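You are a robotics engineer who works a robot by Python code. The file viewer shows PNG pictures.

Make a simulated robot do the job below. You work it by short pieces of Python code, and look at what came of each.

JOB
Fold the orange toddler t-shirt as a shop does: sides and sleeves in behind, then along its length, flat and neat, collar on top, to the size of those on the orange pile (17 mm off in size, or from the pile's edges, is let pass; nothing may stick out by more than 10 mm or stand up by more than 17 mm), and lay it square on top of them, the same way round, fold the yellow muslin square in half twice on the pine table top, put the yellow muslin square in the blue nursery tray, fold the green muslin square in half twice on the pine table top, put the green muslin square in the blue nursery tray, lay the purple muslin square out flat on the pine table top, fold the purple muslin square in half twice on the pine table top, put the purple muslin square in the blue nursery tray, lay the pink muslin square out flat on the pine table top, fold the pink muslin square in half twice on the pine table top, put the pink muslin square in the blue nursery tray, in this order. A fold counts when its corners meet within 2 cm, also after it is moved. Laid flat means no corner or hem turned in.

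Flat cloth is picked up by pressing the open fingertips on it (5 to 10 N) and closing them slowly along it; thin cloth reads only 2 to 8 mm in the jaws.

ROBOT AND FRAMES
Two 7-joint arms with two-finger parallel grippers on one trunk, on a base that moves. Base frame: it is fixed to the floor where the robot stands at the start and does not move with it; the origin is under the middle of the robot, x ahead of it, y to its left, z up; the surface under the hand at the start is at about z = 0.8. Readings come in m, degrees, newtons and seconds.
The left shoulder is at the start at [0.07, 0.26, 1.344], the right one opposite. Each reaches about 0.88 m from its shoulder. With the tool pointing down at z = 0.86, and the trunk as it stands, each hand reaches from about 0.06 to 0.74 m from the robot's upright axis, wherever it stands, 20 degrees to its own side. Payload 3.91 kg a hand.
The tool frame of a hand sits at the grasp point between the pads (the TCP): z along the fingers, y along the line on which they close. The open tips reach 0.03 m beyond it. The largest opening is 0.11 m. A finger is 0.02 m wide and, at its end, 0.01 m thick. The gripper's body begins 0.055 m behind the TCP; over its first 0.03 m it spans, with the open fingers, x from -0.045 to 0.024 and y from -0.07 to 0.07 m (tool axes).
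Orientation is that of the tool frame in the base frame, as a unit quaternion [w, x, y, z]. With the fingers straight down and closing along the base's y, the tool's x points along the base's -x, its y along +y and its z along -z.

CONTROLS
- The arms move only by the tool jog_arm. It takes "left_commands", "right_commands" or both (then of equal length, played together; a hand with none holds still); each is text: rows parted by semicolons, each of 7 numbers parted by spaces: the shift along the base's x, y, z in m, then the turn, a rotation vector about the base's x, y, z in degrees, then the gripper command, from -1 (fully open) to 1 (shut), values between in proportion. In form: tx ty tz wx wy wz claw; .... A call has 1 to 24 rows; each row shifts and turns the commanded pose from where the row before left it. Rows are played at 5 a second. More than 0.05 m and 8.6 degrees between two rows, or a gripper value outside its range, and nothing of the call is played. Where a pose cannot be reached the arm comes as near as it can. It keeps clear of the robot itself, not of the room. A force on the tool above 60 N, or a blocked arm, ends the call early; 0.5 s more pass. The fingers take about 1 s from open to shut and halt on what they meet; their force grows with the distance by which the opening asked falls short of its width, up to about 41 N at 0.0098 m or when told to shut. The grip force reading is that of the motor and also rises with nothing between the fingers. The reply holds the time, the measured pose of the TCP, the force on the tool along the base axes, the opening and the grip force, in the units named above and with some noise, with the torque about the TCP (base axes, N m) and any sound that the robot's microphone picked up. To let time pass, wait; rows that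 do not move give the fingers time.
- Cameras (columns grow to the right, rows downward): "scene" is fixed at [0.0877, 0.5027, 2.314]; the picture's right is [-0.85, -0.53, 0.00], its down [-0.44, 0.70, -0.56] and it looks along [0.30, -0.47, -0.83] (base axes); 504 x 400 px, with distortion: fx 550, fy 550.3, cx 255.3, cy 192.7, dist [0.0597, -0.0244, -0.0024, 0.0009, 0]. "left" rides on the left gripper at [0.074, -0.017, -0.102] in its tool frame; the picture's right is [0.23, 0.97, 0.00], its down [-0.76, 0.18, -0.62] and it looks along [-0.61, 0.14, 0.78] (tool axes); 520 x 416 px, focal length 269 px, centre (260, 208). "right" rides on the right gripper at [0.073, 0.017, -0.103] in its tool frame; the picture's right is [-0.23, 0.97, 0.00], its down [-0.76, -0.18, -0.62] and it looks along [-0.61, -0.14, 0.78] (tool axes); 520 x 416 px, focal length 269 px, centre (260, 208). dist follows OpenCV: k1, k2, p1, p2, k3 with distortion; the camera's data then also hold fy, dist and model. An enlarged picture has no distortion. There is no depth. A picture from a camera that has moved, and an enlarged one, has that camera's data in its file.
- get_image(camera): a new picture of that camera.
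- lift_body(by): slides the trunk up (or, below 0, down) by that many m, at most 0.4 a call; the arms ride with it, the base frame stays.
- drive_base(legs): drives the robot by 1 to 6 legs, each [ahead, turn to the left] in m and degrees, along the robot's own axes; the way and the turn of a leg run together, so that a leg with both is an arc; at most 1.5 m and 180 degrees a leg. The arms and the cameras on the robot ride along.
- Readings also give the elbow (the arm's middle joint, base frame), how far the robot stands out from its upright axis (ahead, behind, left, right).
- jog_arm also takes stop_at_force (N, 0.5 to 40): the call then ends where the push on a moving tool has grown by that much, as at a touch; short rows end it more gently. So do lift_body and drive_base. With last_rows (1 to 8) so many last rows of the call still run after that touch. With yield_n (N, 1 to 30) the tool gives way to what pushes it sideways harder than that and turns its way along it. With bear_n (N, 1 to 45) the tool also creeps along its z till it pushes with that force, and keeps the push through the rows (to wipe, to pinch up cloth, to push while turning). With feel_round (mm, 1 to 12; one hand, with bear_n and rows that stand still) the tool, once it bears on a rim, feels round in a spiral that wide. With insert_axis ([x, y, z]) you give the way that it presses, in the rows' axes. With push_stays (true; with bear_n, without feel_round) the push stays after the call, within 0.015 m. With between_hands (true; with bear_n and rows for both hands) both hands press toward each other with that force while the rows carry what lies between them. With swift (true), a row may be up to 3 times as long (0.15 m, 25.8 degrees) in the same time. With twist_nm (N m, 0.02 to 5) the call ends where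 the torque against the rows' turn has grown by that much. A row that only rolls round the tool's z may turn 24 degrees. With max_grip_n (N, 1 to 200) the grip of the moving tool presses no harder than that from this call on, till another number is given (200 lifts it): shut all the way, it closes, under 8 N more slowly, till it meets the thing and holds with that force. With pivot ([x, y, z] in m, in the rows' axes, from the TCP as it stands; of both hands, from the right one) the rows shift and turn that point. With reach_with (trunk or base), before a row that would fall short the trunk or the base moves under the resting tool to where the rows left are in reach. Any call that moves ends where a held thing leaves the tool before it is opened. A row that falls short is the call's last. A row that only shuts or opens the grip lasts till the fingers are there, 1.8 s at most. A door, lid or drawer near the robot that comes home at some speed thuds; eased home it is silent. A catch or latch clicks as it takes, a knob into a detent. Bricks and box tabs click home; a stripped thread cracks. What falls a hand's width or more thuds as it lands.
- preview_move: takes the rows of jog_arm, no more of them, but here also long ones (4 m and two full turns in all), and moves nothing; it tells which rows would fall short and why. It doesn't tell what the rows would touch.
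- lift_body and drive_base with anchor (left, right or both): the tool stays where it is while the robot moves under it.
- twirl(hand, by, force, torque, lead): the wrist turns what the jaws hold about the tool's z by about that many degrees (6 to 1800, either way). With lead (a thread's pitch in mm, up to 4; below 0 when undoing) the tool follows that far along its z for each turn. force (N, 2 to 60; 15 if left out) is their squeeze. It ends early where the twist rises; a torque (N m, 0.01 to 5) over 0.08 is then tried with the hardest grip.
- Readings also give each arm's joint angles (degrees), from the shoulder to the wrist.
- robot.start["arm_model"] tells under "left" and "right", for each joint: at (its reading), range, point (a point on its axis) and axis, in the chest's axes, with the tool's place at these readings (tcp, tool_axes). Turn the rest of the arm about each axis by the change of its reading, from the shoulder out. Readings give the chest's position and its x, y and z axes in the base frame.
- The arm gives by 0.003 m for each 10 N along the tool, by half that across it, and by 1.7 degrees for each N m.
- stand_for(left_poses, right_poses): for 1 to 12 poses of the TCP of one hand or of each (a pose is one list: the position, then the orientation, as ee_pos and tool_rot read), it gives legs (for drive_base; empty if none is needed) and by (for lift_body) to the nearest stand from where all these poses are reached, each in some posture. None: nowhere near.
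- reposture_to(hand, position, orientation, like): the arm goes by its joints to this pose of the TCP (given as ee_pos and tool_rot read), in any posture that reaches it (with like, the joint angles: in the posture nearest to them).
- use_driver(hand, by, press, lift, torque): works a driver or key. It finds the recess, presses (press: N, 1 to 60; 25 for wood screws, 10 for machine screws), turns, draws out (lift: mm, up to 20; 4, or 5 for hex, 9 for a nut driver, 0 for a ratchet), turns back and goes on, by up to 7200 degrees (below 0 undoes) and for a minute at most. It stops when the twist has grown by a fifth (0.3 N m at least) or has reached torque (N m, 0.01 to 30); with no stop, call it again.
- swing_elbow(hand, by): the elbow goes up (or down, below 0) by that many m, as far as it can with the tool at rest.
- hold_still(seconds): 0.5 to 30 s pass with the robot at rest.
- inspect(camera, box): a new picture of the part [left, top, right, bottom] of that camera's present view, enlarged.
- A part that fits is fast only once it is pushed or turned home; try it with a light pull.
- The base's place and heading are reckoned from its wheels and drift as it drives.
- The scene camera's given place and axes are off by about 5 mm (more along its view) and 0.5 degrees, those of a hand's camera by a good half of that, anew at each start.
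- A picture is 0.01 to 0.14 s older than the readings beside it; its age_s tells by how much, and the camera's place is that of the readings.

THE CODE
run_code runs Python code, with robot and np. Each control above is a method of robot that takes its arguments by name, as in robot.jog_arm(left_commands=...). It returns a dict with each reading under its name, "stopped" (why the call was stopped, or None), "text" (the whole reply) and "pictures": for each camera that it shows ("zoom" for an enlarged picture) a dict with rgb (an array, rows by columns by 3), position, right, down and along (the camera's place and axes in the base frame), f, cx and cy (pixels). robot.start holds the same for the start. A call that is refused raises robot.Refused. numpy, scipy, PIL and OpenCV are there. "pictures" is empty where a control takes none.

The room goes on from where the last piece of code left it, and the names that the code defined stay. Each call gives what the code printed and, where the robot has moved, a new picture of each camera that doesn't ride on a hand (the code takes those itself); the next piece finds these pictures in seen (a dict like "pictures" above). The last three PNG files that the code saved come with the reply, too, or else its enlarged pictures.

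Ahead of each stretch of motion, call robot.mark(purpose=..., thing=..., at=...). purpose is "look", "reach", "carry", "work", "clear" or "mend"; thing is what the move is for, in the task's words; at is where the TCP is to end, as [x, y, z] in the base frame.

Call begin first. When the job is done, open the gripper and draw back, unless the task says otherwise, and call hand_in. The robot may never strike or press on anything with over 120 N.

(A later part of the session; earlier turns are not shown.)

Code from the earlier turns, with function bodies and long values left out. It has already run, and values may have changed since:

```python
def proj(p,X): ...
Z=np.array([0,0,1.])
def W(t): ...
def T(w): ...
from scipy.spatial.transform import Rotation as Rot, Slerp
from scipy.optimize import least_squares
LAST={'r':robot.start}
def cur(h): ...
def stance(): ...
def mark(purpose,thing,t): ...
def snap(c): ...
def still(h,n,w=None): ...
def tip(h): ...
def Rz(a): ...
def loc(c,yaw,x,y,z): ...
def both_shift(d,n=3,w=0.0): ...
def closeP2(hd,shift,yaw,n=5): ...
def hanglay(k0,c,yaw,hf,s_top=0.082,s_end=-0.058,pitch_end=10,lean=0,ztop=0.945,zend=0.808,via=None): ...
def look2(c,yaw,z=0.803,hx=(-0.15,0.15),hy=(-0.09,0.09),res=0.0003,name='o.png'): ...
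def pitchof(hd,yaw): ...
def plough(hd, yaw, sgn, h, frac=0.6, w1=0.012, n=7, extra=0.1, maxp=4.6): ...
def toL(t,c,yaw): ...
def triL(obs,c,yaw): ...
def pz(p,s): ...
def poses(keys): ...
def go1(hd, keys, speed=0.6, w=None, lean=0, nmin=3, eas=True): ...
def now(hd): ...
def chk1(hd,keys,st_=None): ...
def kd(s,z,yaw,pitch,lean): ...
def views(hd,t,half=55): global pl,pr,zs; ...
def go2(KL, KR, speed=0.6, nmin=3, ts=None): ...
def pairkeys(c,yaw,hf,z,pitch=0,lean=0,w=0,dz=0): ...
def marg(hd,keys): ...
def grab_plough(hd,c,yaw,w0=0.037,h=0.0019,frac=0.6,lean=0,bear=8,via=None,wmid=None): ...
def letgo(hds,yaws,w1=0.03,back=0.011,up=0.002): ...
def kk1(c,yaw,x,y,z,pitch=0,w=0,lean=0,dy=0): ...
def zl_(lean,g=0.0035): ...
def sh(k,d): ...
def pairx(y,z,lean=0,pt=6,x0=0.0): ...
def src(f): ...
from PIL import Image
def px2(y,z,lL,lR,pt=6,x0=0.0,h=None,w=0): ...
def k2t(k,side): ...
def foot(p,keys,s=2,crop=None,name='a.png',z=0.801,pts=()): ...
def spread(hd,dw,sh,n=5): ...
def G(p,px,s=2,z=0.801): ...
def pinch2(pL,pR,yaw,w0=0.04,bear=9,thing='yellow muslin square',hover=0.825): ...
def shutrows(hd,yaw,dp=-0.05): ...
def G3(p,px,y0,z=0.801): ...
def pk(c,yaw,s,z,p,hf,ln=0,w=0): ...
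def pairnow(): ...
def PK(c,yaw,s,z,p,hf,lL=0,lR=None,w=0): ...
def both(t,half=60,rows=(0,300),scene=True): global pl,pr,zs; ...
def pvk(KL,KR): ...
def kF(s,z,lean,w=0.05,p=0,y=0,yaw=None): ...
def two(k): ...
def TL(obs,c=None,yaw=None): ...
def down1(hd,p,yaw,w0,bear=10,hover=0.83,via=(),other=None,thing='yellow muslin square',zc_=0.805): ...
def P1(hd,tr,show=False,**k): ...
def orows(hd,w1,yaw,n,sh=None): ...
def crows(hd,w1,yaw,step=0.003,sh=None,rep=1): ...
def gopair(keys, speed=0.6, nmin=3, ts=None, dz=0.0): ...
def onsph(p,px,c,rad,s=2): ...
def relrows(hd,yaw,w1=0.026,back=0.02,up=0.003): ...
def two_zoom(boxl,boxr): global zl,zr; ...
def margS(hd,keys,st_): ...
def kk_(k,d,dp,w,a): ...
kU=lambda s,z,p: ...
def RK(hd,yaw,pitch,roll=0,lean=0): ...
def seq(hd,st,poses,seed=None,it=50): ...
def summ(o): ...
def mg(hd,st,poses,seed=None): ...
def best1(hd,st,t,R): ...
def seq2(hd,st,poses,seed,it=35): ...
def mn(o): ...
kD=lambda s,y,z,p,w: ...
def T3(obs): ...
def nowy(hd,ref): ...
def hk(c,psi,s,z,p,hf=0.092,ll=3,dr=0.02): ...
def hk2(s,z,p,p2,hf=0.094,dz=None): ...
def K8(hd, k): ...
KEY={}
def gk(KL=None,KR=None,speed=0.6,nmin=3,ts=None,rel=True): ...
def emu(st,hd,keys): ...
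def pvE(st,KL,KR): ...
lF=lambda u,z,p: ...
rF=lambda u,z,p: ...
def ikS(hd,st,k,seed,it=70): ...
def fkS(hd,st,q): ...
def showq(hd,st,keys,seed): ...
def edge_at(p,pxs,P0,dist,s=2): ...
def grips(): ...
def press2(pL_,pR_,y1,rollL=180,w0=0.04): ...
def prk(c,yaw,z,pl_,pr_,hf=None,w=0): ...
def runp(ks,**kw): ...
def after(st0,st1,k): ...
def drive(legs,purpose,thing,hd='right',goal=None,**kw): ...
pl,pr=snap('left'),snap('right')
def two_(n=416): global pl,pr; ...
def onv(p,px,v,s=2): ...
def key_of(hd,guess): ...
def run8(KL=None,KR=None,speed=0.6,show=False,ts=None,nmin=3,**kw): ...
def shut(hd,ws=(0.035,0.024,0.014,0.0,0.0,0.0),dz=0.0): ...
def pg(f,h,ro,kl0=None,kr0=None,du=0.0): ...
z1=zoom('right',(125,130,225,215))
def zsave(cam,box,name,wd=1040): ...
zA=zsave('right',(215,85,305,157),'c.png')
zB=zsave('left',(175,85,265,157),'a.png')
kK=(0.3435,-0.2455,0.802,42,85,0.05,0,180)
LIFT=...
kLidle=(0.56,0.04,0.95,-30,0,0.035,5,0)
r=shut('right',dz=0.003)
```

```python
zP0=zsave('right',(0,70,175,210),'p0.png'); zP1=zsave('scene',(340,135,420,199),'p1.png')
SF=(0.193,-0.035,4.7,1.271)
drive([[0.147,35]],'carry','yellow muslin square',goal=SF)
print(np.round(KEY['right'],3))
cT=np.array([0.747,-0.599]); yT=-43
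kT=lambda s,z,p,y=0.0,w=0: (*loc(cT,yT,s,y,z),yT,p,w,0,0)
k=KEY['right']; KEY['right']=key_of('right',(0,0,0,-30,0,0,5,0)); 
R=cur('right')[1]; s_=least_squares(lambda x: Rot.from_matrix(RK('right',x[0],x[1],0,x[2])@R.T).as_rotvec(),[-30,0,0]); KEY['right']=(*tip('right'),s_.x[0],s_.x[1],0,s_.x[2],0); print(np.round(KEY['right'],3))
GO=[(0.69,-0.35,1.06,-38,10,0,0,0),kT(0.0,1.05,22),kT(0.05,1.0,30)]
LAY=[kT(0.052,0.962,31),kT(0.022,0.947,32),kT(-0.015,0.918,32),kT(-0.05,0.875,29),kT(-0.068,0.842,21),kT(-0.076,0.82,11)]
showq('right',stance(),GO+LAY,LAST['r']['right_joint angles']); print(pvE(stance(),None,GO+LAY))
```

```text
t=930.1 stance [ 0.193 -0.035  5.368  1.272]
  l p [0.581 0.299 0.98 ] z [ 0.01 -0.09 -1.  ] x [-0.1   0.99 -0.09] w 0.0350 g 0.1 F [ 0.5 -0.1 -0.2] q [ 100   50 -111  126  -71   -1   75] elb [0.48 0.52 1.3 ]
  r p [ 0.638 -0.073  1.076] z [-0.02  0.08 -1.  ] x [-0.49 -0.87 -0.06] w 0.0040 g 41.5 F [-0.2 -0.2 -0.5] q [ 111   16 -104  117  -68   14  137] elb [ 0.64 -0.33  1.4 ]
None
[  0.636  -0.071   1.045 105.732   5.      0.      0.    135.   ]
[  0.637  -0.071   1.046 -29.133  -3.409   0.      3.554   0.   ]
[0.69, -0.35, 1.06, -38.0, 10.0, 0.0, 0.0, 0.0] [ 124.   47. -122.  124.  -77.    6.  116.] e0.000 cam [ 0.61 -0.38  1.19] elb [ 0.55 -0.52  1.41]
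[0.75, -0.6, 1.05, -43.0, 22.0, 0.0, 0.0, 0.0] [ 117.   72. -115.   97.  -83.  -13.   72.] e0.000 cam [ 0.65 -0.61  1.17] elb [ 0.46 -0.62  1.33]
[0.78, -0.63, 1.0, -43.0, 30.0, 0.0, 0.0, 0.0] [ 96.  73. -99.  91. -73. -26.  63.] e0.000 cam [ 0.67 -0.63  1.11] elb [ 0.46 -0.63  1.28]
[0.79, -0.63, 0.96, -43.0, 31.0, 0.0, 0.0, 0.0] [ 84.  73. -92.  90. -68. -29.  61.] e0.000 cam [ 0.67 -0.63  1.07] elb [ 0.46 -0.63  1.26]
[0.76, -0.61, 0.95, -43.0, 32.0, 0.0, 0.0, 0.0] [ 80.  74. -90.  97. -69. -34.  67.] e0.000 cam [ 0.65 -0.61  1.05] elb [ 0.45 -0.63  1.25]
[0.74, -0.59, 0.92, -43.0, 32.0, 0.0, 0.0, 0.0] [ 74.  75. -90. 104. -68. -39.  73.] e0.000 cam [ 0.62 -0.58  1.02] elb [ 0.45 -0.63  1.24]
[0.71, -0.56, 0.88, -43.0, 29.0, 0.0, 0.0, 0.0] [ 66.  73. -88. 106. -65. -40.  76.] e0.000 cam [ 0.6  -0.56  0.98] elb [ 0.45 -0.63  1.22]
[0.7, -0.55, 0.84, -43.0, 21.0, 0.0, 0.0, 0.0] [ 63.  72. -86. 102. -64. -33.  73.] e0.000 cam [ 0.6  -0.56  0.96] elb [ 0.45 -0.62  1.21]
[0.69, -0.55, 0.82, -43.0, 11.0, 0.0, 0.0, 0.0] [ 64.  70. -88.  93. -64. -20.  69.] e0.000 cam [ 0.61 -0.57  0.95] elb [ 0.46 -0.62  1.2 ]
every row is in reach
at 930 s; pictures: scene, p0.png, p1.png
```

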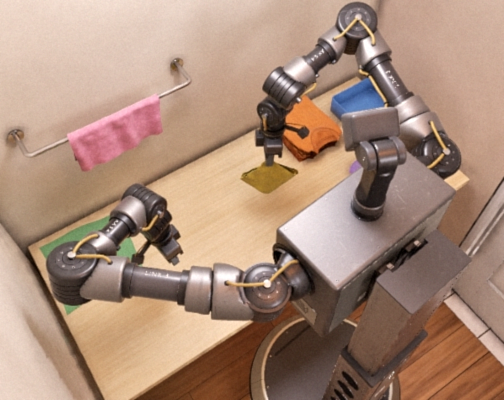

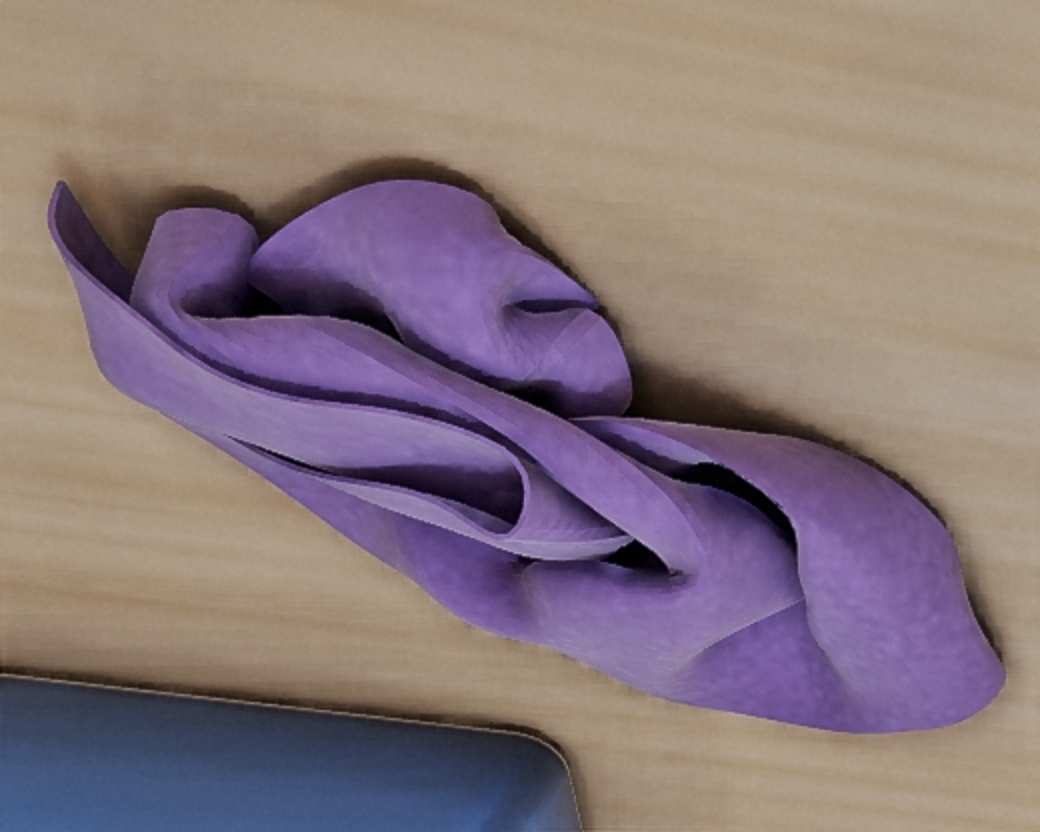

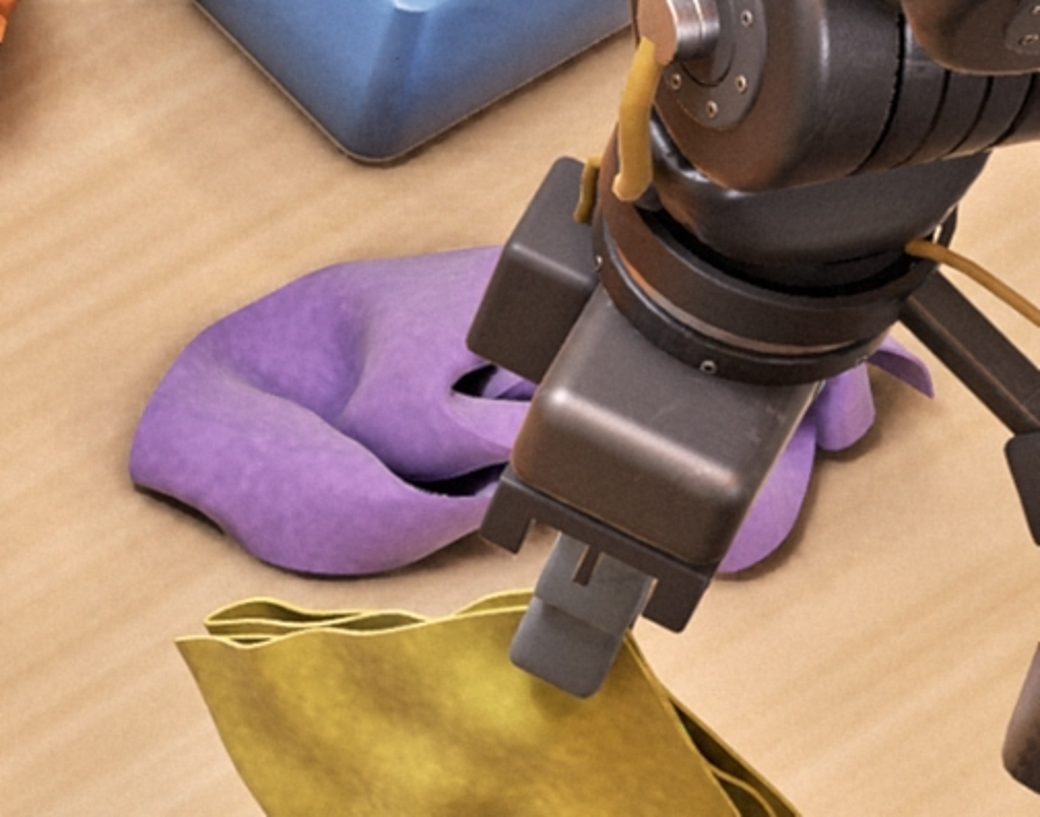

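```python
mark('carry','yellow muslin square',K8('right',LAY[-1])[0])
run8(None,[(0.68,-0.33,1.055,-38,8,0,0,0),kT(-0.01,1.035,22)],speed=0.7,show=True)
pr=snap('right'); Image.fromarray(pr['rgb']).resize((1040,832),Image.BICUBIC).save('c.png')
zs=zsave('scene',(300,0,470,150),'b.png')
```

```text
t=935.0 stance [ 0.194 -0.035  5.368  1.273]
  l p [0.582 0.3   0.98 ] z [ 0.   -0.09 -1.  ] x [-0.1   0.99 -0.09] w 0.0350 g 0.0 F [ 0.4 -0.2 -0.3] q [  99   50 -111  126  -70   -1   75] elb [0.48 0.52 1.31]
  r p [ 0.731 -0.585  1.062] z [ 0.27 -0.25 -0.93] x [-0.68 -0.73  0.  ] w 0.0040 g 40.6 F [-0.   0.3 -0.5] q [ 127   70 -133  101  -75  -11   75] elb [ 0.45 -0.62  1.35]
at 935 s; pictures: scene, c.png, b.png
```

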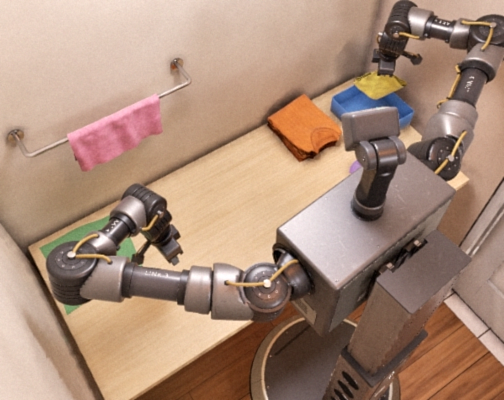

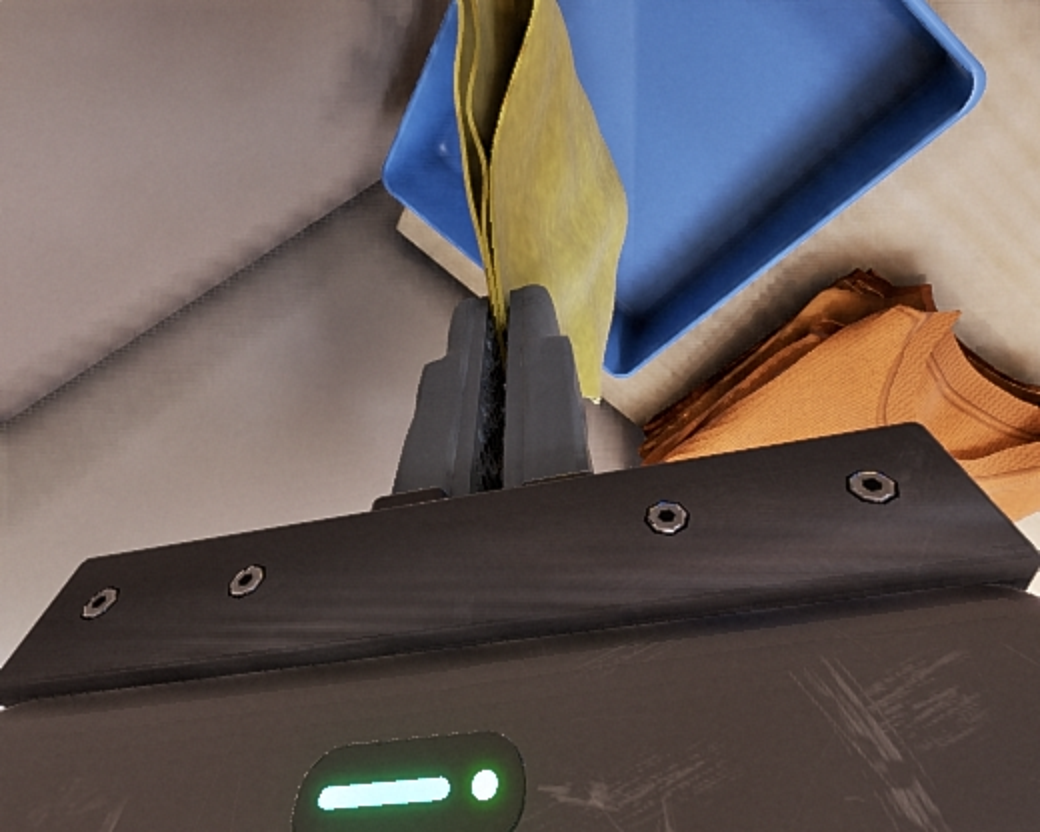

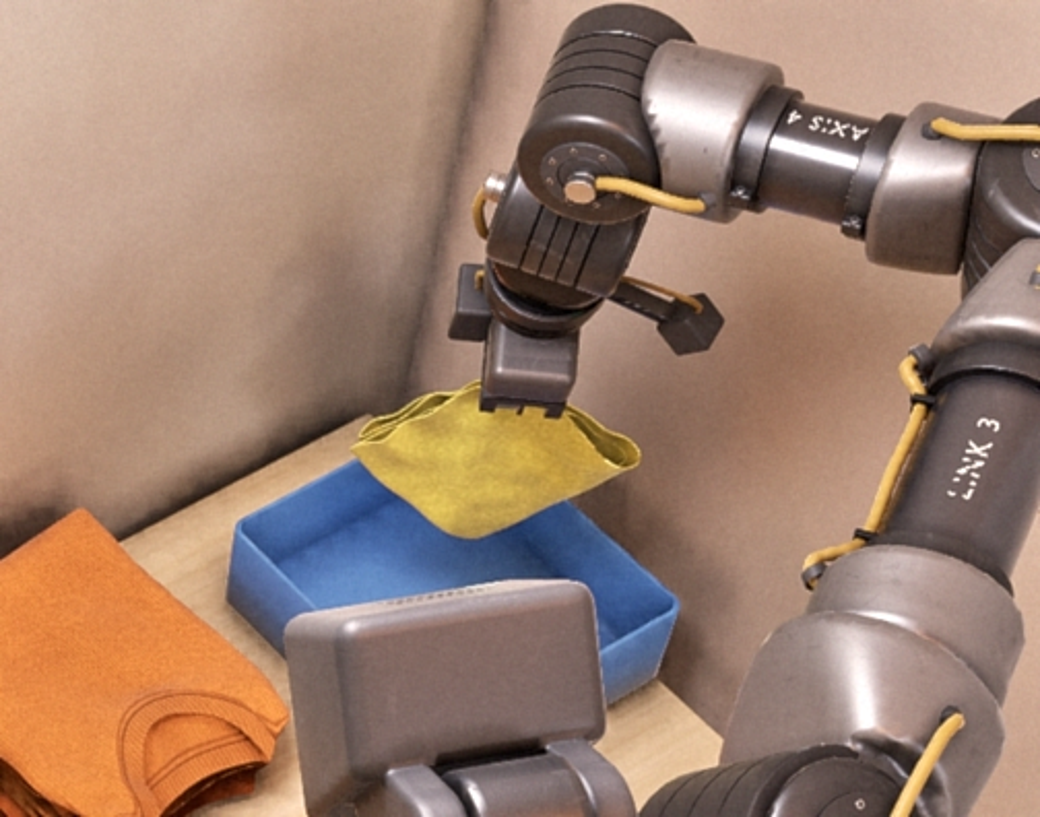

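```python
print('rim',[G(pr,x,2,0.875).round(3) for x in ((986,78),(622,378),(383,182),(800,240),(420,85),(940,22))])
print('C',T3([(pr,(626,210),2),(zs,(470,538),2)]),'D',T3([(pr,(597,402),2),(zs,(352,448),2)]),tip('right').round(3))
print('rim scene',[G(zs,x,2,0.875).round(3) for x in ((235,522),(680,600))])
```

```text
rim [array([ 0.64 , -0.51 ,  0.875]), array([ 0.849, -0.508,  0.875]), array([ 0.85 , -0.696,  0.875]), array([ 0.72 , -0.506,  0.875]), array([ 0.788, -0.698,  0.875]), array([ 0.639, -0.537,  0.875])]
C (array([ 0.728, -0.584,  0.925]), array([0.014, 0.014])) D (array([ 0.79 , -0.538,  0.971]), array([0.005, 0.005])) [ 0.739 -0.592  1.034]
rim scene [array([ 0.841, -0.5  ,  0.875]), array([ 0.623, -0.698,  0.875])]
at 935 s; pictures: none, as the robot has not moved
```

```python
cT=np.array([0.745,-0.602]); t=tip('right')
for rad in (0.125,0.135,0.145):
    X=onsph(zs,(470,538),t,rad); print(rad,toL(X,t,yT),((proj(pr,W(X))+0.5)*2).round(0))
print([((proj(pr,W(t-Z*d))+0.5)*2).round(0) for d in (0.05,0.1,0.14)],[((proj(zs,W(t-Z*d))+0.5)*2).round(0) for d in (0.1,0.14)])
```

```text
0.125 [-0.014 -0.013  0.911] [650. 135.]
0.135 [-0.003 -0.015  0.9  ] [630. 128.]
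0.145 [ 0.006 -0.017  0.89 ] [613. 121.]
[array([568., 247.]), array([606., 194.]), array([629., 161.])] [array([457., 495.]), array([446., 538.])]
at 935 s; pictures: none, as the robot has not moved
```

```python
def tlay(zf,y=0.005):
    d=zf-0.803
    return [kT(0.04,0.995+d,29,y),kT(0.056,0.957+d,32,y),kT(0.043,0.941+d,33,y),kT(0.016,0.931+d,33,y),kT(-0.015,0.908+d,32,y),kT(-0.046,0.872+d,29,y)]
run8(None,tlay(0.803),speed=0.4,show=True)
pr=snap('right'); Image.fromarray(pr['rgb']).resize((1040,832),Image.BICUBIC).save('c.png')
zs=zsave('scene',(320,60,430,148),'b.png')
```

```text
t=939.1 stance [ 0.194 -0.035  5.368  1.272]
  l p [0.582 0.299 0.98 ] z [ 0.01 -0.09 -1.  ] x [-0.1   0.99 -0.09] w 0.0350 g 0.1 F [ 0.5 -0.1  0. ] q [ 100   50 -111  126  -71   -1   75] elb [0.48 0.52 1.3 ]
  r p [ 0.705 -0.556  0.899] z [ 0.36 -0.33 -0.87] x [-0.69 -0.73 -0.  ] w 0.0040 g 41.1 F [-0.3 -0.3 -0.3] q [  92   70 -123  106  -55  -36   80] elb [ 0.47 -0.62  1.26]
at 939 s; pictures: scene, c.png, b.png
```

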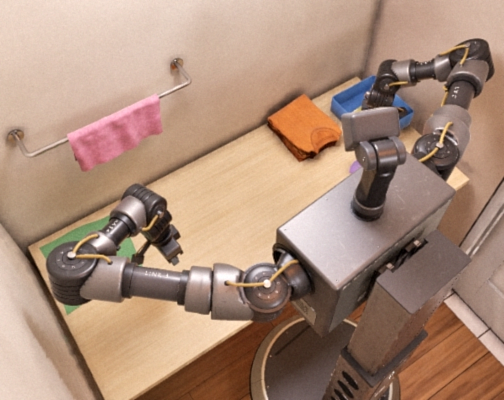

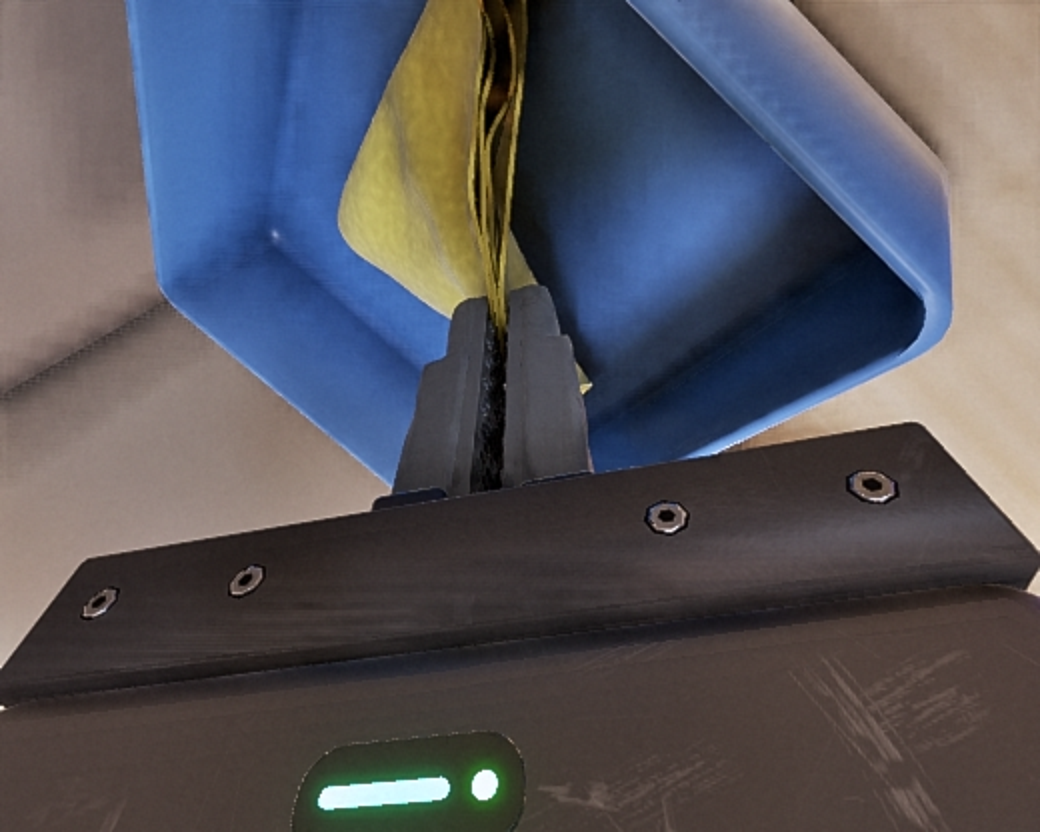

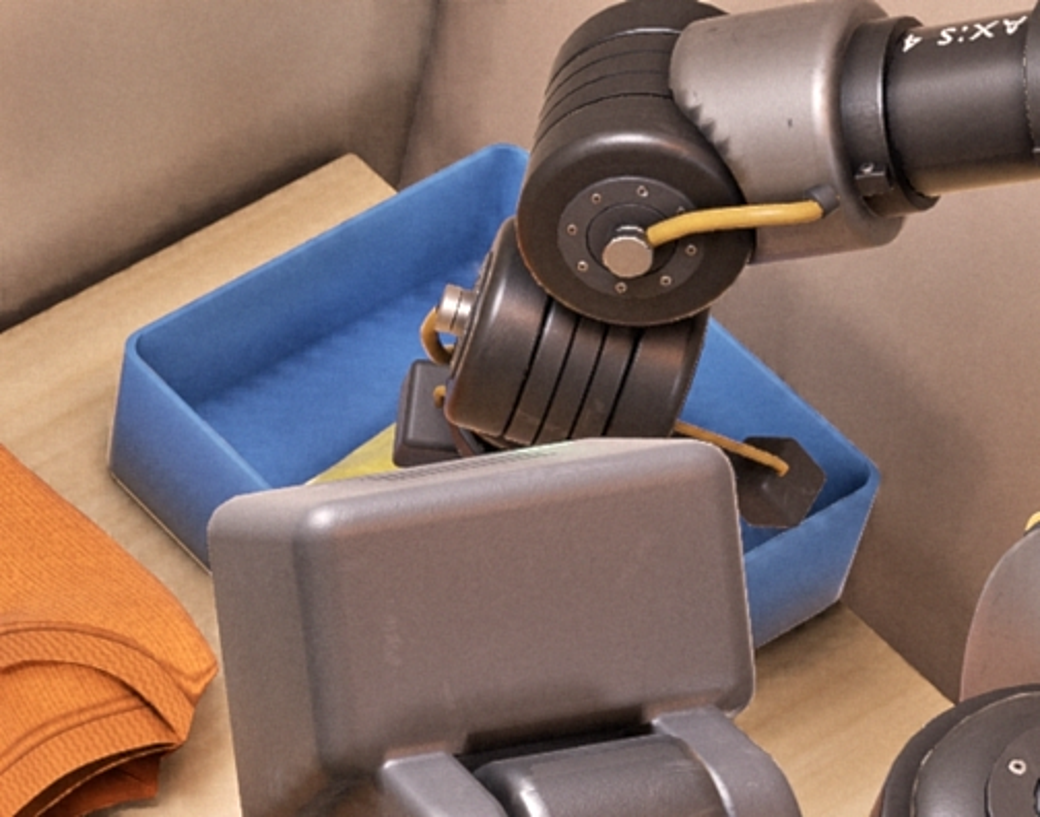

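```python
C_=G(pr,(339,228),2,0.808); print(C_.round(3),toL(C_,cT,yT))
sE=float(np.clip(toL(C_,cT,yT)[0]-0.134,-0.078,-0.066)); print(sE)
run8(None,[kT(sE+0.009,0.842,21,0.003),kT(sE,0.820,11,0.002)],speed=0.3,show=True)
pr=snap('right'); Image.fromarray(pr['rgb']).resize((1040,832),Image.BICUBIC).save('c.png')
```

```text
[ 0.809 -0.659  0.808] [0.086 0.002 0.808]
-0.066
t=941.4 stance [ 0.193 -0.035  5.368  1.272]
  l p [0.581 0.3   0.98 ] z [ 0.01 -0.09 -1.  ] x [-0.1   0.99 -0.09] w 0.0350 g 0.0 F [ 0.6 -0.2 -0.1] q [ 100   50 -111  126  -71   -1   75] elb [0.48 0.52 1.3 ]
  r p [ 0.694 -0.551  0.851] z [ 0.15 -0.14 -0.98] x [-0.68 -0.73 -0.  ] w 0.0042 g 41.1 F [ 0.4 -0.8  3.3] q [  87   67 -121   93  -52  -14   73] elb [ 0.49 -0.61  1.25]
at 941 s; pictures: scene, c.png
```

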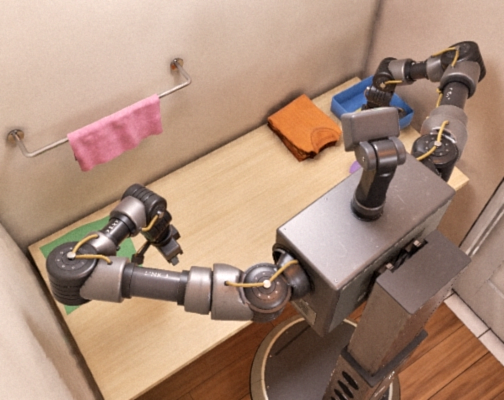

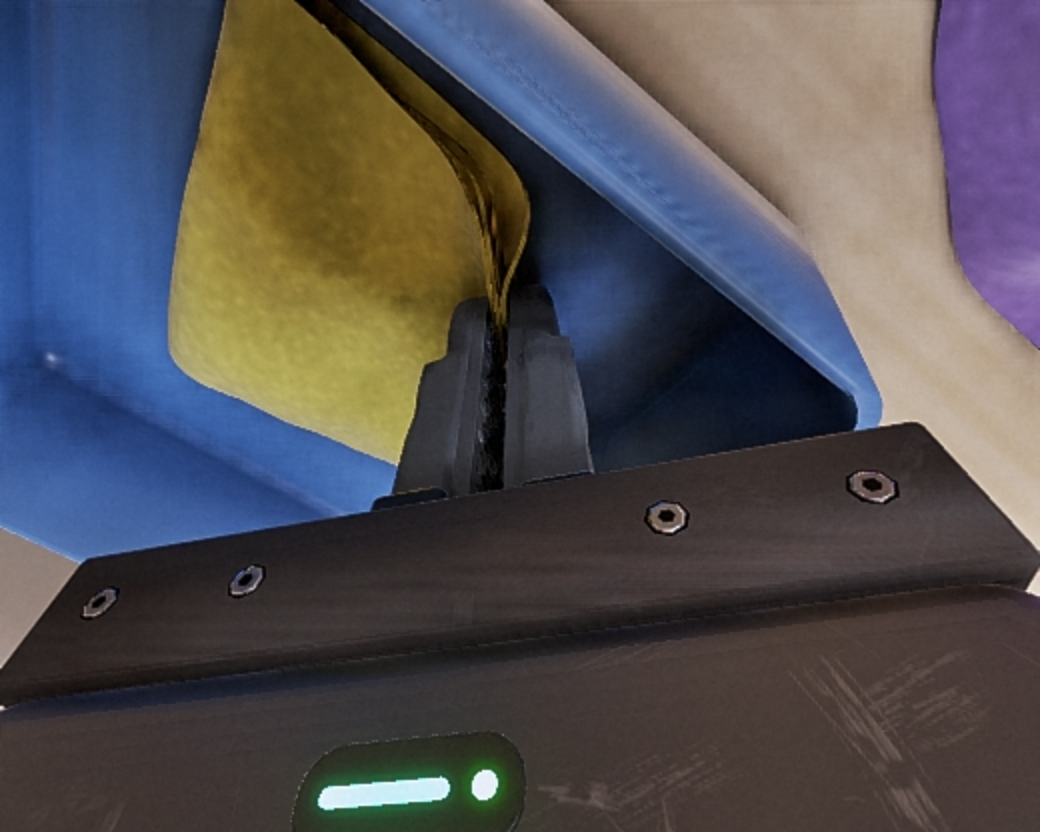

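```python
mark('clear','yellow muslin square',loc(cT,yT,-0.07,0,0.97))
s0=sE
tr=[K8('right',kT(s0-ds,z,p,0.002,w)) for ds,z,p,w in ((0.001,0.824,9,0.0),(0.004,0.825,8,0.014),(0.008,0.826,7,0.024),(0.011,0.828,6,0.03),(0.012,0.831,6,0.03))]
r=P1('right',tr,show=True); KEY['right']=kT(s0-0.012,0.831,6,0.002,0.03)
run8(None,[kT(s0-0.012,0.86,5,0.002,0.03),kT(s0-0.005,0.90,5,0.005,0.03),kT(s0+0.0,0.935,5,0.02,0.03)],speed=0.45,show=True)
pr=snap('right'); Image.fromarray(pr['rgb']).resize((1040,832),Image.BICUBIC).save('c.png')
```

```text
t=942.8 stance [ 0.193 -0.035  5.368  1.272]
  l p [0.581 0.3   0.98 ] z [ 0.01 -0.09 -1.  ] x [-0.1   0.99 -0.09] w 0.0350 g 0.0 F [ 0.5 -0.1 -0.1] q [ 100   50 -111  126  -71   -1   75] elb [0.48 0.52 1.3 ]
  r p [ 0.686 -0.546  0.859] z [ 0.07 -0.07 -1.  ] x [-0.68 -0.73  0.  ] w 0.0302 g 0.1 F [-0.2  0.1 -0.2] q [  88   67 -120   92  -56   -7   72] elb [ 0.49 -0.61  1.25]
t=944.5 stance [ 0.194 -0.035  5.368  1.272]
  l p [0.582 0.3   0.979] z [ 0.   -0.09 -1.  ] x [-0.1   0.99 -0.09] w 0.0350 g 0.1 F [ 0.5 -0.1 -0.1] q [ 100   50 -111  126  -71   -1   75] elb [0.48 0.52 1.3 ]
  r p [ 0.709 -0.54   0.965] z [ 0.06 -0.06 -1.  ] x [-0.68 -0.73  0.  ] w 0.0302 g 0.0 F [-0.1  0.1 -0.1] q [ 102   68 -118   94  -73   -1   74] elb [ 0.48 -0.61  1.29]
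at 945 s; pictures: scene, c.png
```

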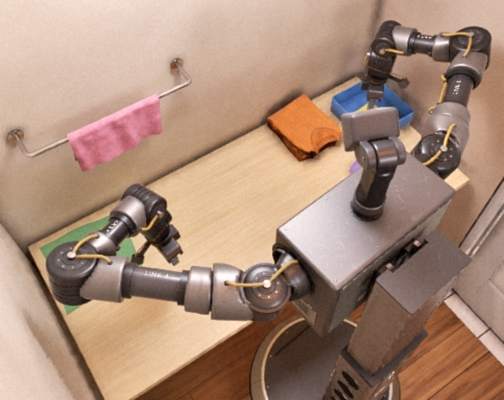

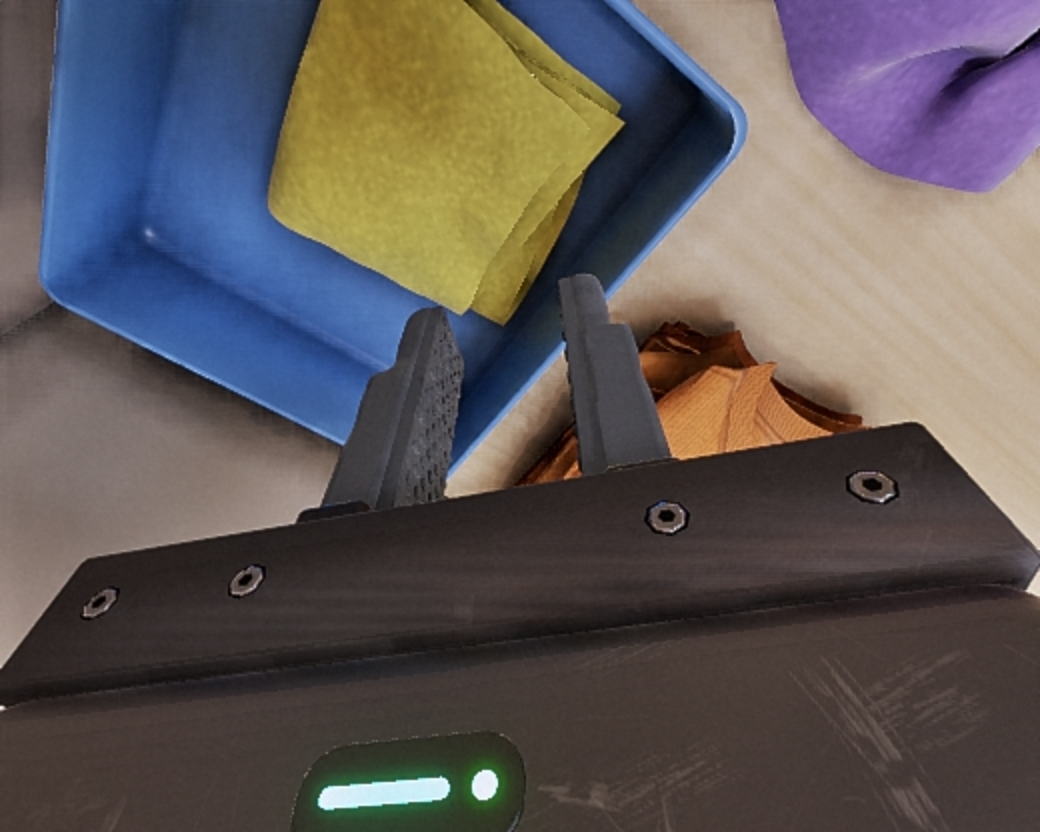

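```python
zA=zsave('right',(250,15,340,87),'c.png'); zB=zsave('right',(205,70,315,170),'a.png')
print([G(pr,x,2,z_).round(4) for x,z_ in (((625,122),0.808),((621,106),0.806),((591,128),0.81),((463,315),0.818),((504,326),0.808))])
print('rim',[G(pr,x,2,0.875).round(3) for x in ((747,125),(40,285),(610,300))])
zP2=zsave('right',(380,0,520,112),'p2.png')
```

```text
[array([ 0.669, -0.526,  0.808]), array([ 0.666, -0.531,  0.806]), array([ 0.679, -0.537,  0.81 ]), array([ 0.784, -0.538,  0.818]), array([ 0.782, -0.515,  0.808])]
rim [array([ 0.642, -0.508,  0.875]), array([ 0.845, -0.696,  0.875]), array([ 0.712, -0.503,  0.875])]
at 945 s; pictures: c.png, a.png, p2.png
```

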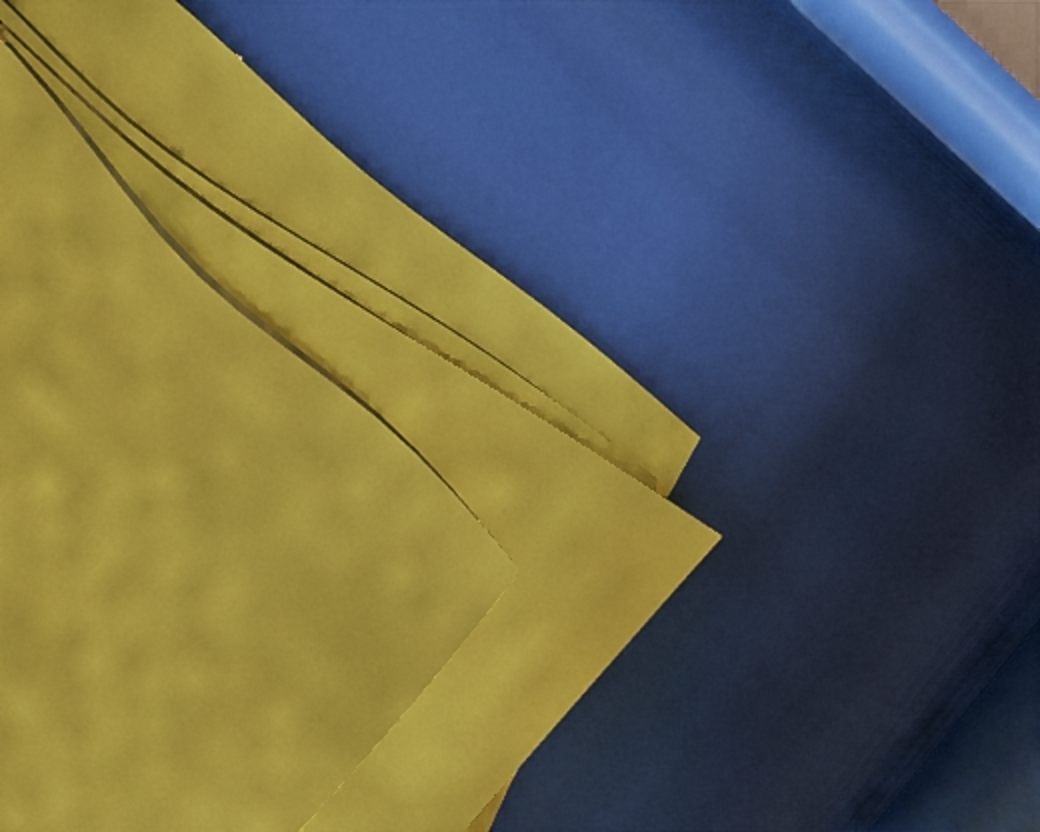

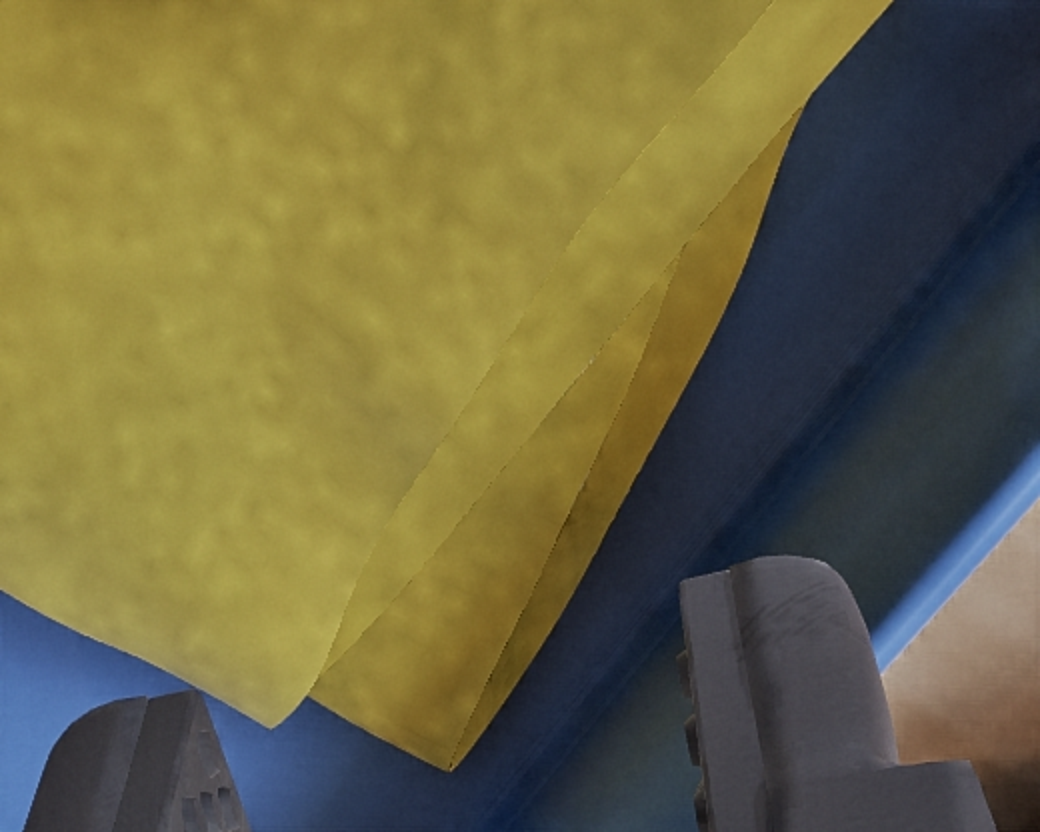

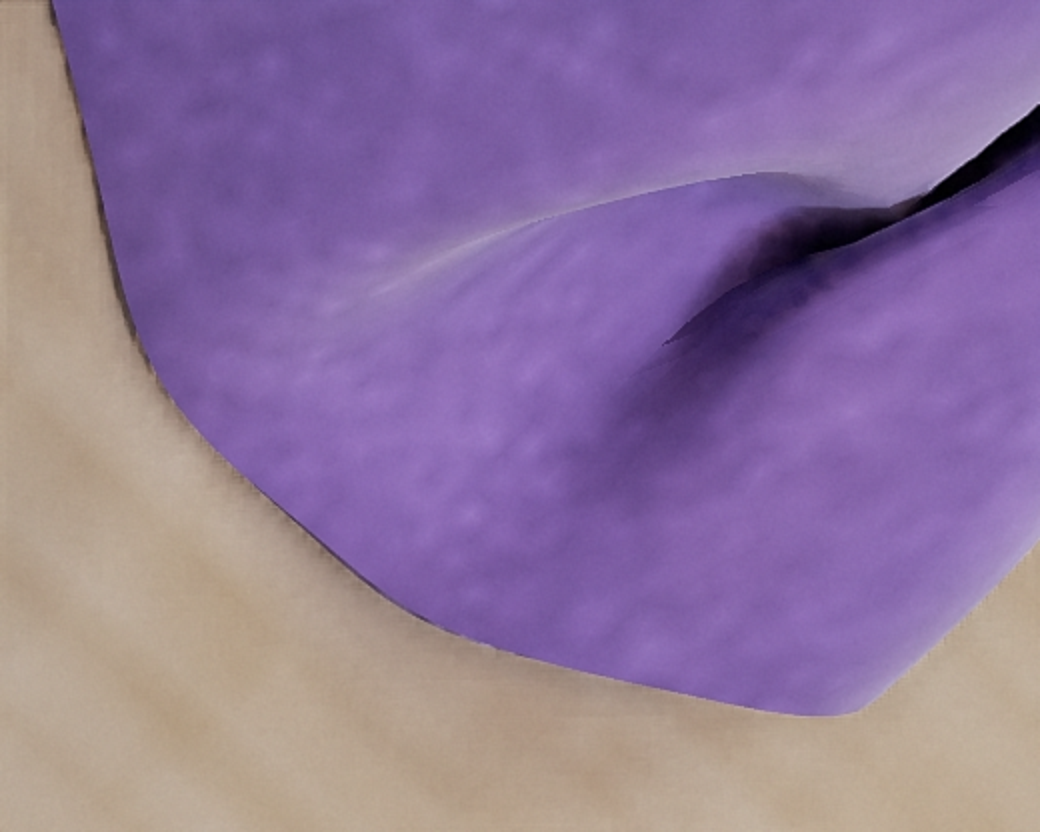

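```python
pm=np.array([0.757,-0.570,0])
mark('mend','yellow muslin square',pm+Z*0.84)
run8(None,[(0.745,-0.564,0.88,yT,0,0.03,0,0),(*pm[:2],0.83,yT,0,0.03,0,0),(*pm[:2],0.816,yT,0,0.03,0,0)],speed=0.5)
r=P1('right',still('right',3),bear_n=3,show=True)
p,R=cur('right'); d=np.array([-0.003,0.010,0])
r=P1('right',[(p+d*(i+1)/5,R,0.03) for i in range(5)],bear_n=3,show=True)
KEY['right']=(*tip('right'),yT,0,0.03,0,0); t=tip('right')
mark('clear','yellow muslin square',np.array([0.72,-0.53,0.97]))
run8(None,[(t[0],t[1],0.85,yT,0,0.03,0,0),(0.735,-0.545,0.91,yT,2,0.03,0,0),(0.715,-0.525,0.94,yT,3,0.03,0,0)],speed=0.55)
zB0=zB; pr0=pr
pr=snap('right'); Image.fromarray(pr['rgb']).resize((1040,832),Image.BICUBIC).save('c.png')
```

```text
* left_mean force : [0.35, -0.2, -0.12]
  * right_mean force : [-0.32, 0.08, -0.08]
t=947.3 stance [ 0.194 -0.035  5.373  1.273]
  l p [0.582 0.299 0.98 ] z [ 0.   -0.09 -1.  ] x [-0.1   0.99 -0.09] w 0.0350 g 0.0 F [ 0.4 -0.1 -0.1] q [ 100   50 -111  126  -70   -1   75] elb [0.48 0.52 1.3 ]
  r p [ 0.757 -0.57   0.843] z [ 0. -0. -1.] x [-0.68 -0.73  0.  ] w 0.0302 g 0.2 F [-0.4  0.  -0.1] q [  84   55 -121   63  -55   12   61] elb [ 0.55 -0.56  1.23]
t=948.8 stance [ 0.193 -0.035  5.368  1.273]
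  l p [0.581 0.3   0.98 ] z [ 0.01 -0.09 -1.  ] x [-0.1   0.99 -0.09] w 0.0350 g 0.0 F [0.4 0.1 0. ] q [  99   50 -111  126  -70   -1   75] elb [0.48 0.52 1.3 ]
  r p [ 0.753 -0.56   0.839] z [ 0. -0. -1.] x [-0.68 -0.73  0.  ] w 0.0300 g 0.0 F [ 0.1 -0.7  3.2] q [  83   55 -120   65  -55   11   63] elb [ 0.55 -0.56  1.23]
at 951 s; pictures: scene, c.png
```

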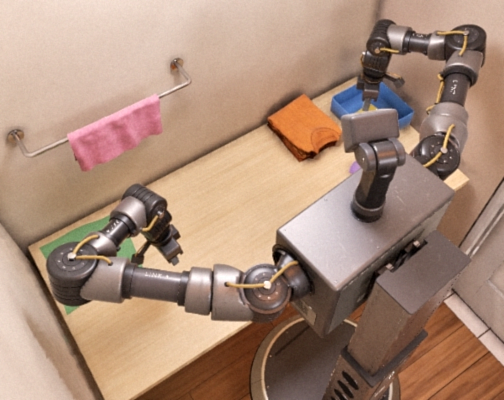

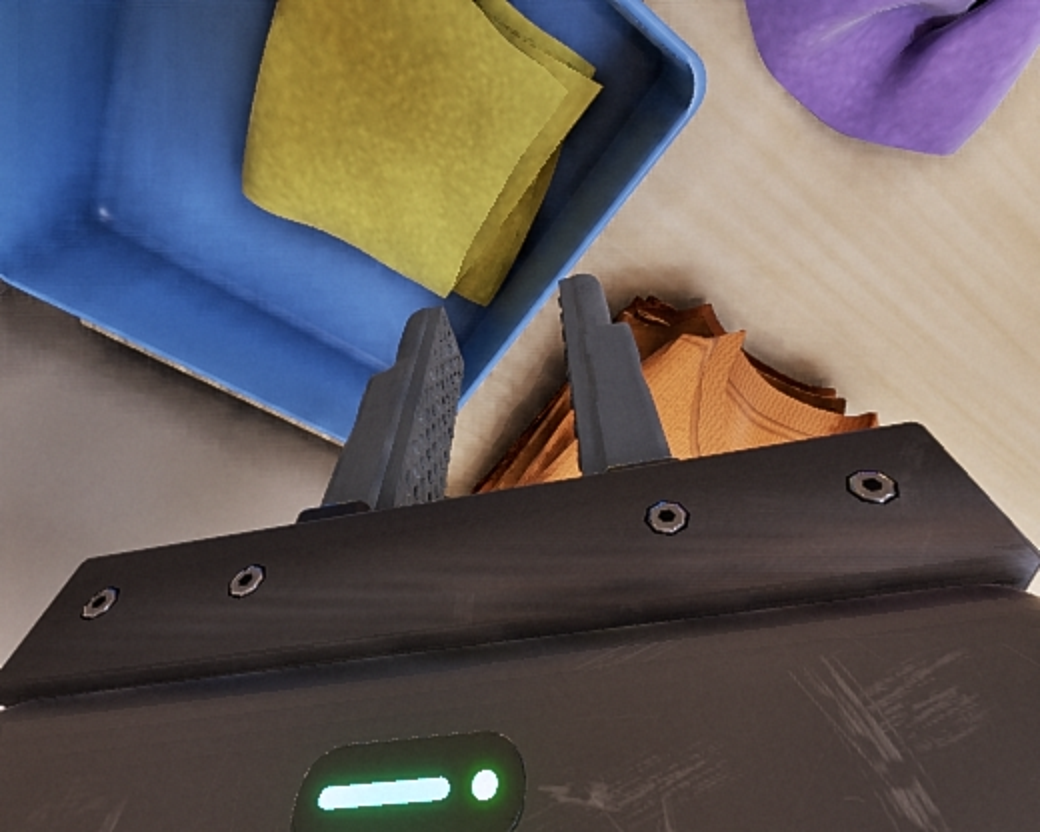

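```python
print('D ',T3([(pr0,(463,315),2),(pr,(446,297),2)]),"D'",T3([(pr0,(504,326),2),(pr,(486,307),2)]))
print([G(pr,x,2,z_).round(4) for x,z_ in (((602,85),0.808),((596,70),0.806),((567,90),0.81),((446,297),0.818),((446,297),0.812),((486,307),0.806))])
print(T(pr['position']).round(3),T(pr0['position']).round(3))
zA=zsave('right',(240,0,330,72),'c.png'); zB=zsave('right',(180,70,290,170),'a.png')
```

```text
D  (array([ 0.812, -0.527,  0.766]), array([0.004, 0.004])) D' (array([ 0.805, -0.502,  0.763]), array([0.003, 0.003]))
[array([ 0.665, -0.522,  0.808]), array([ 0.663, -0.527,  0.806]), array([ 0.675, -0.533,  0.81 ]), array([ 0.782, -0.53 ,  0.818]), array([ 0.785, -0.529,  0.812]), array([ 0.781, -0.508,  0.806])]
[ 0.649 -0.559  1.069] [ 0.642 -0.573  1.065]
at 951 s; pictures: c.png, a.png
```

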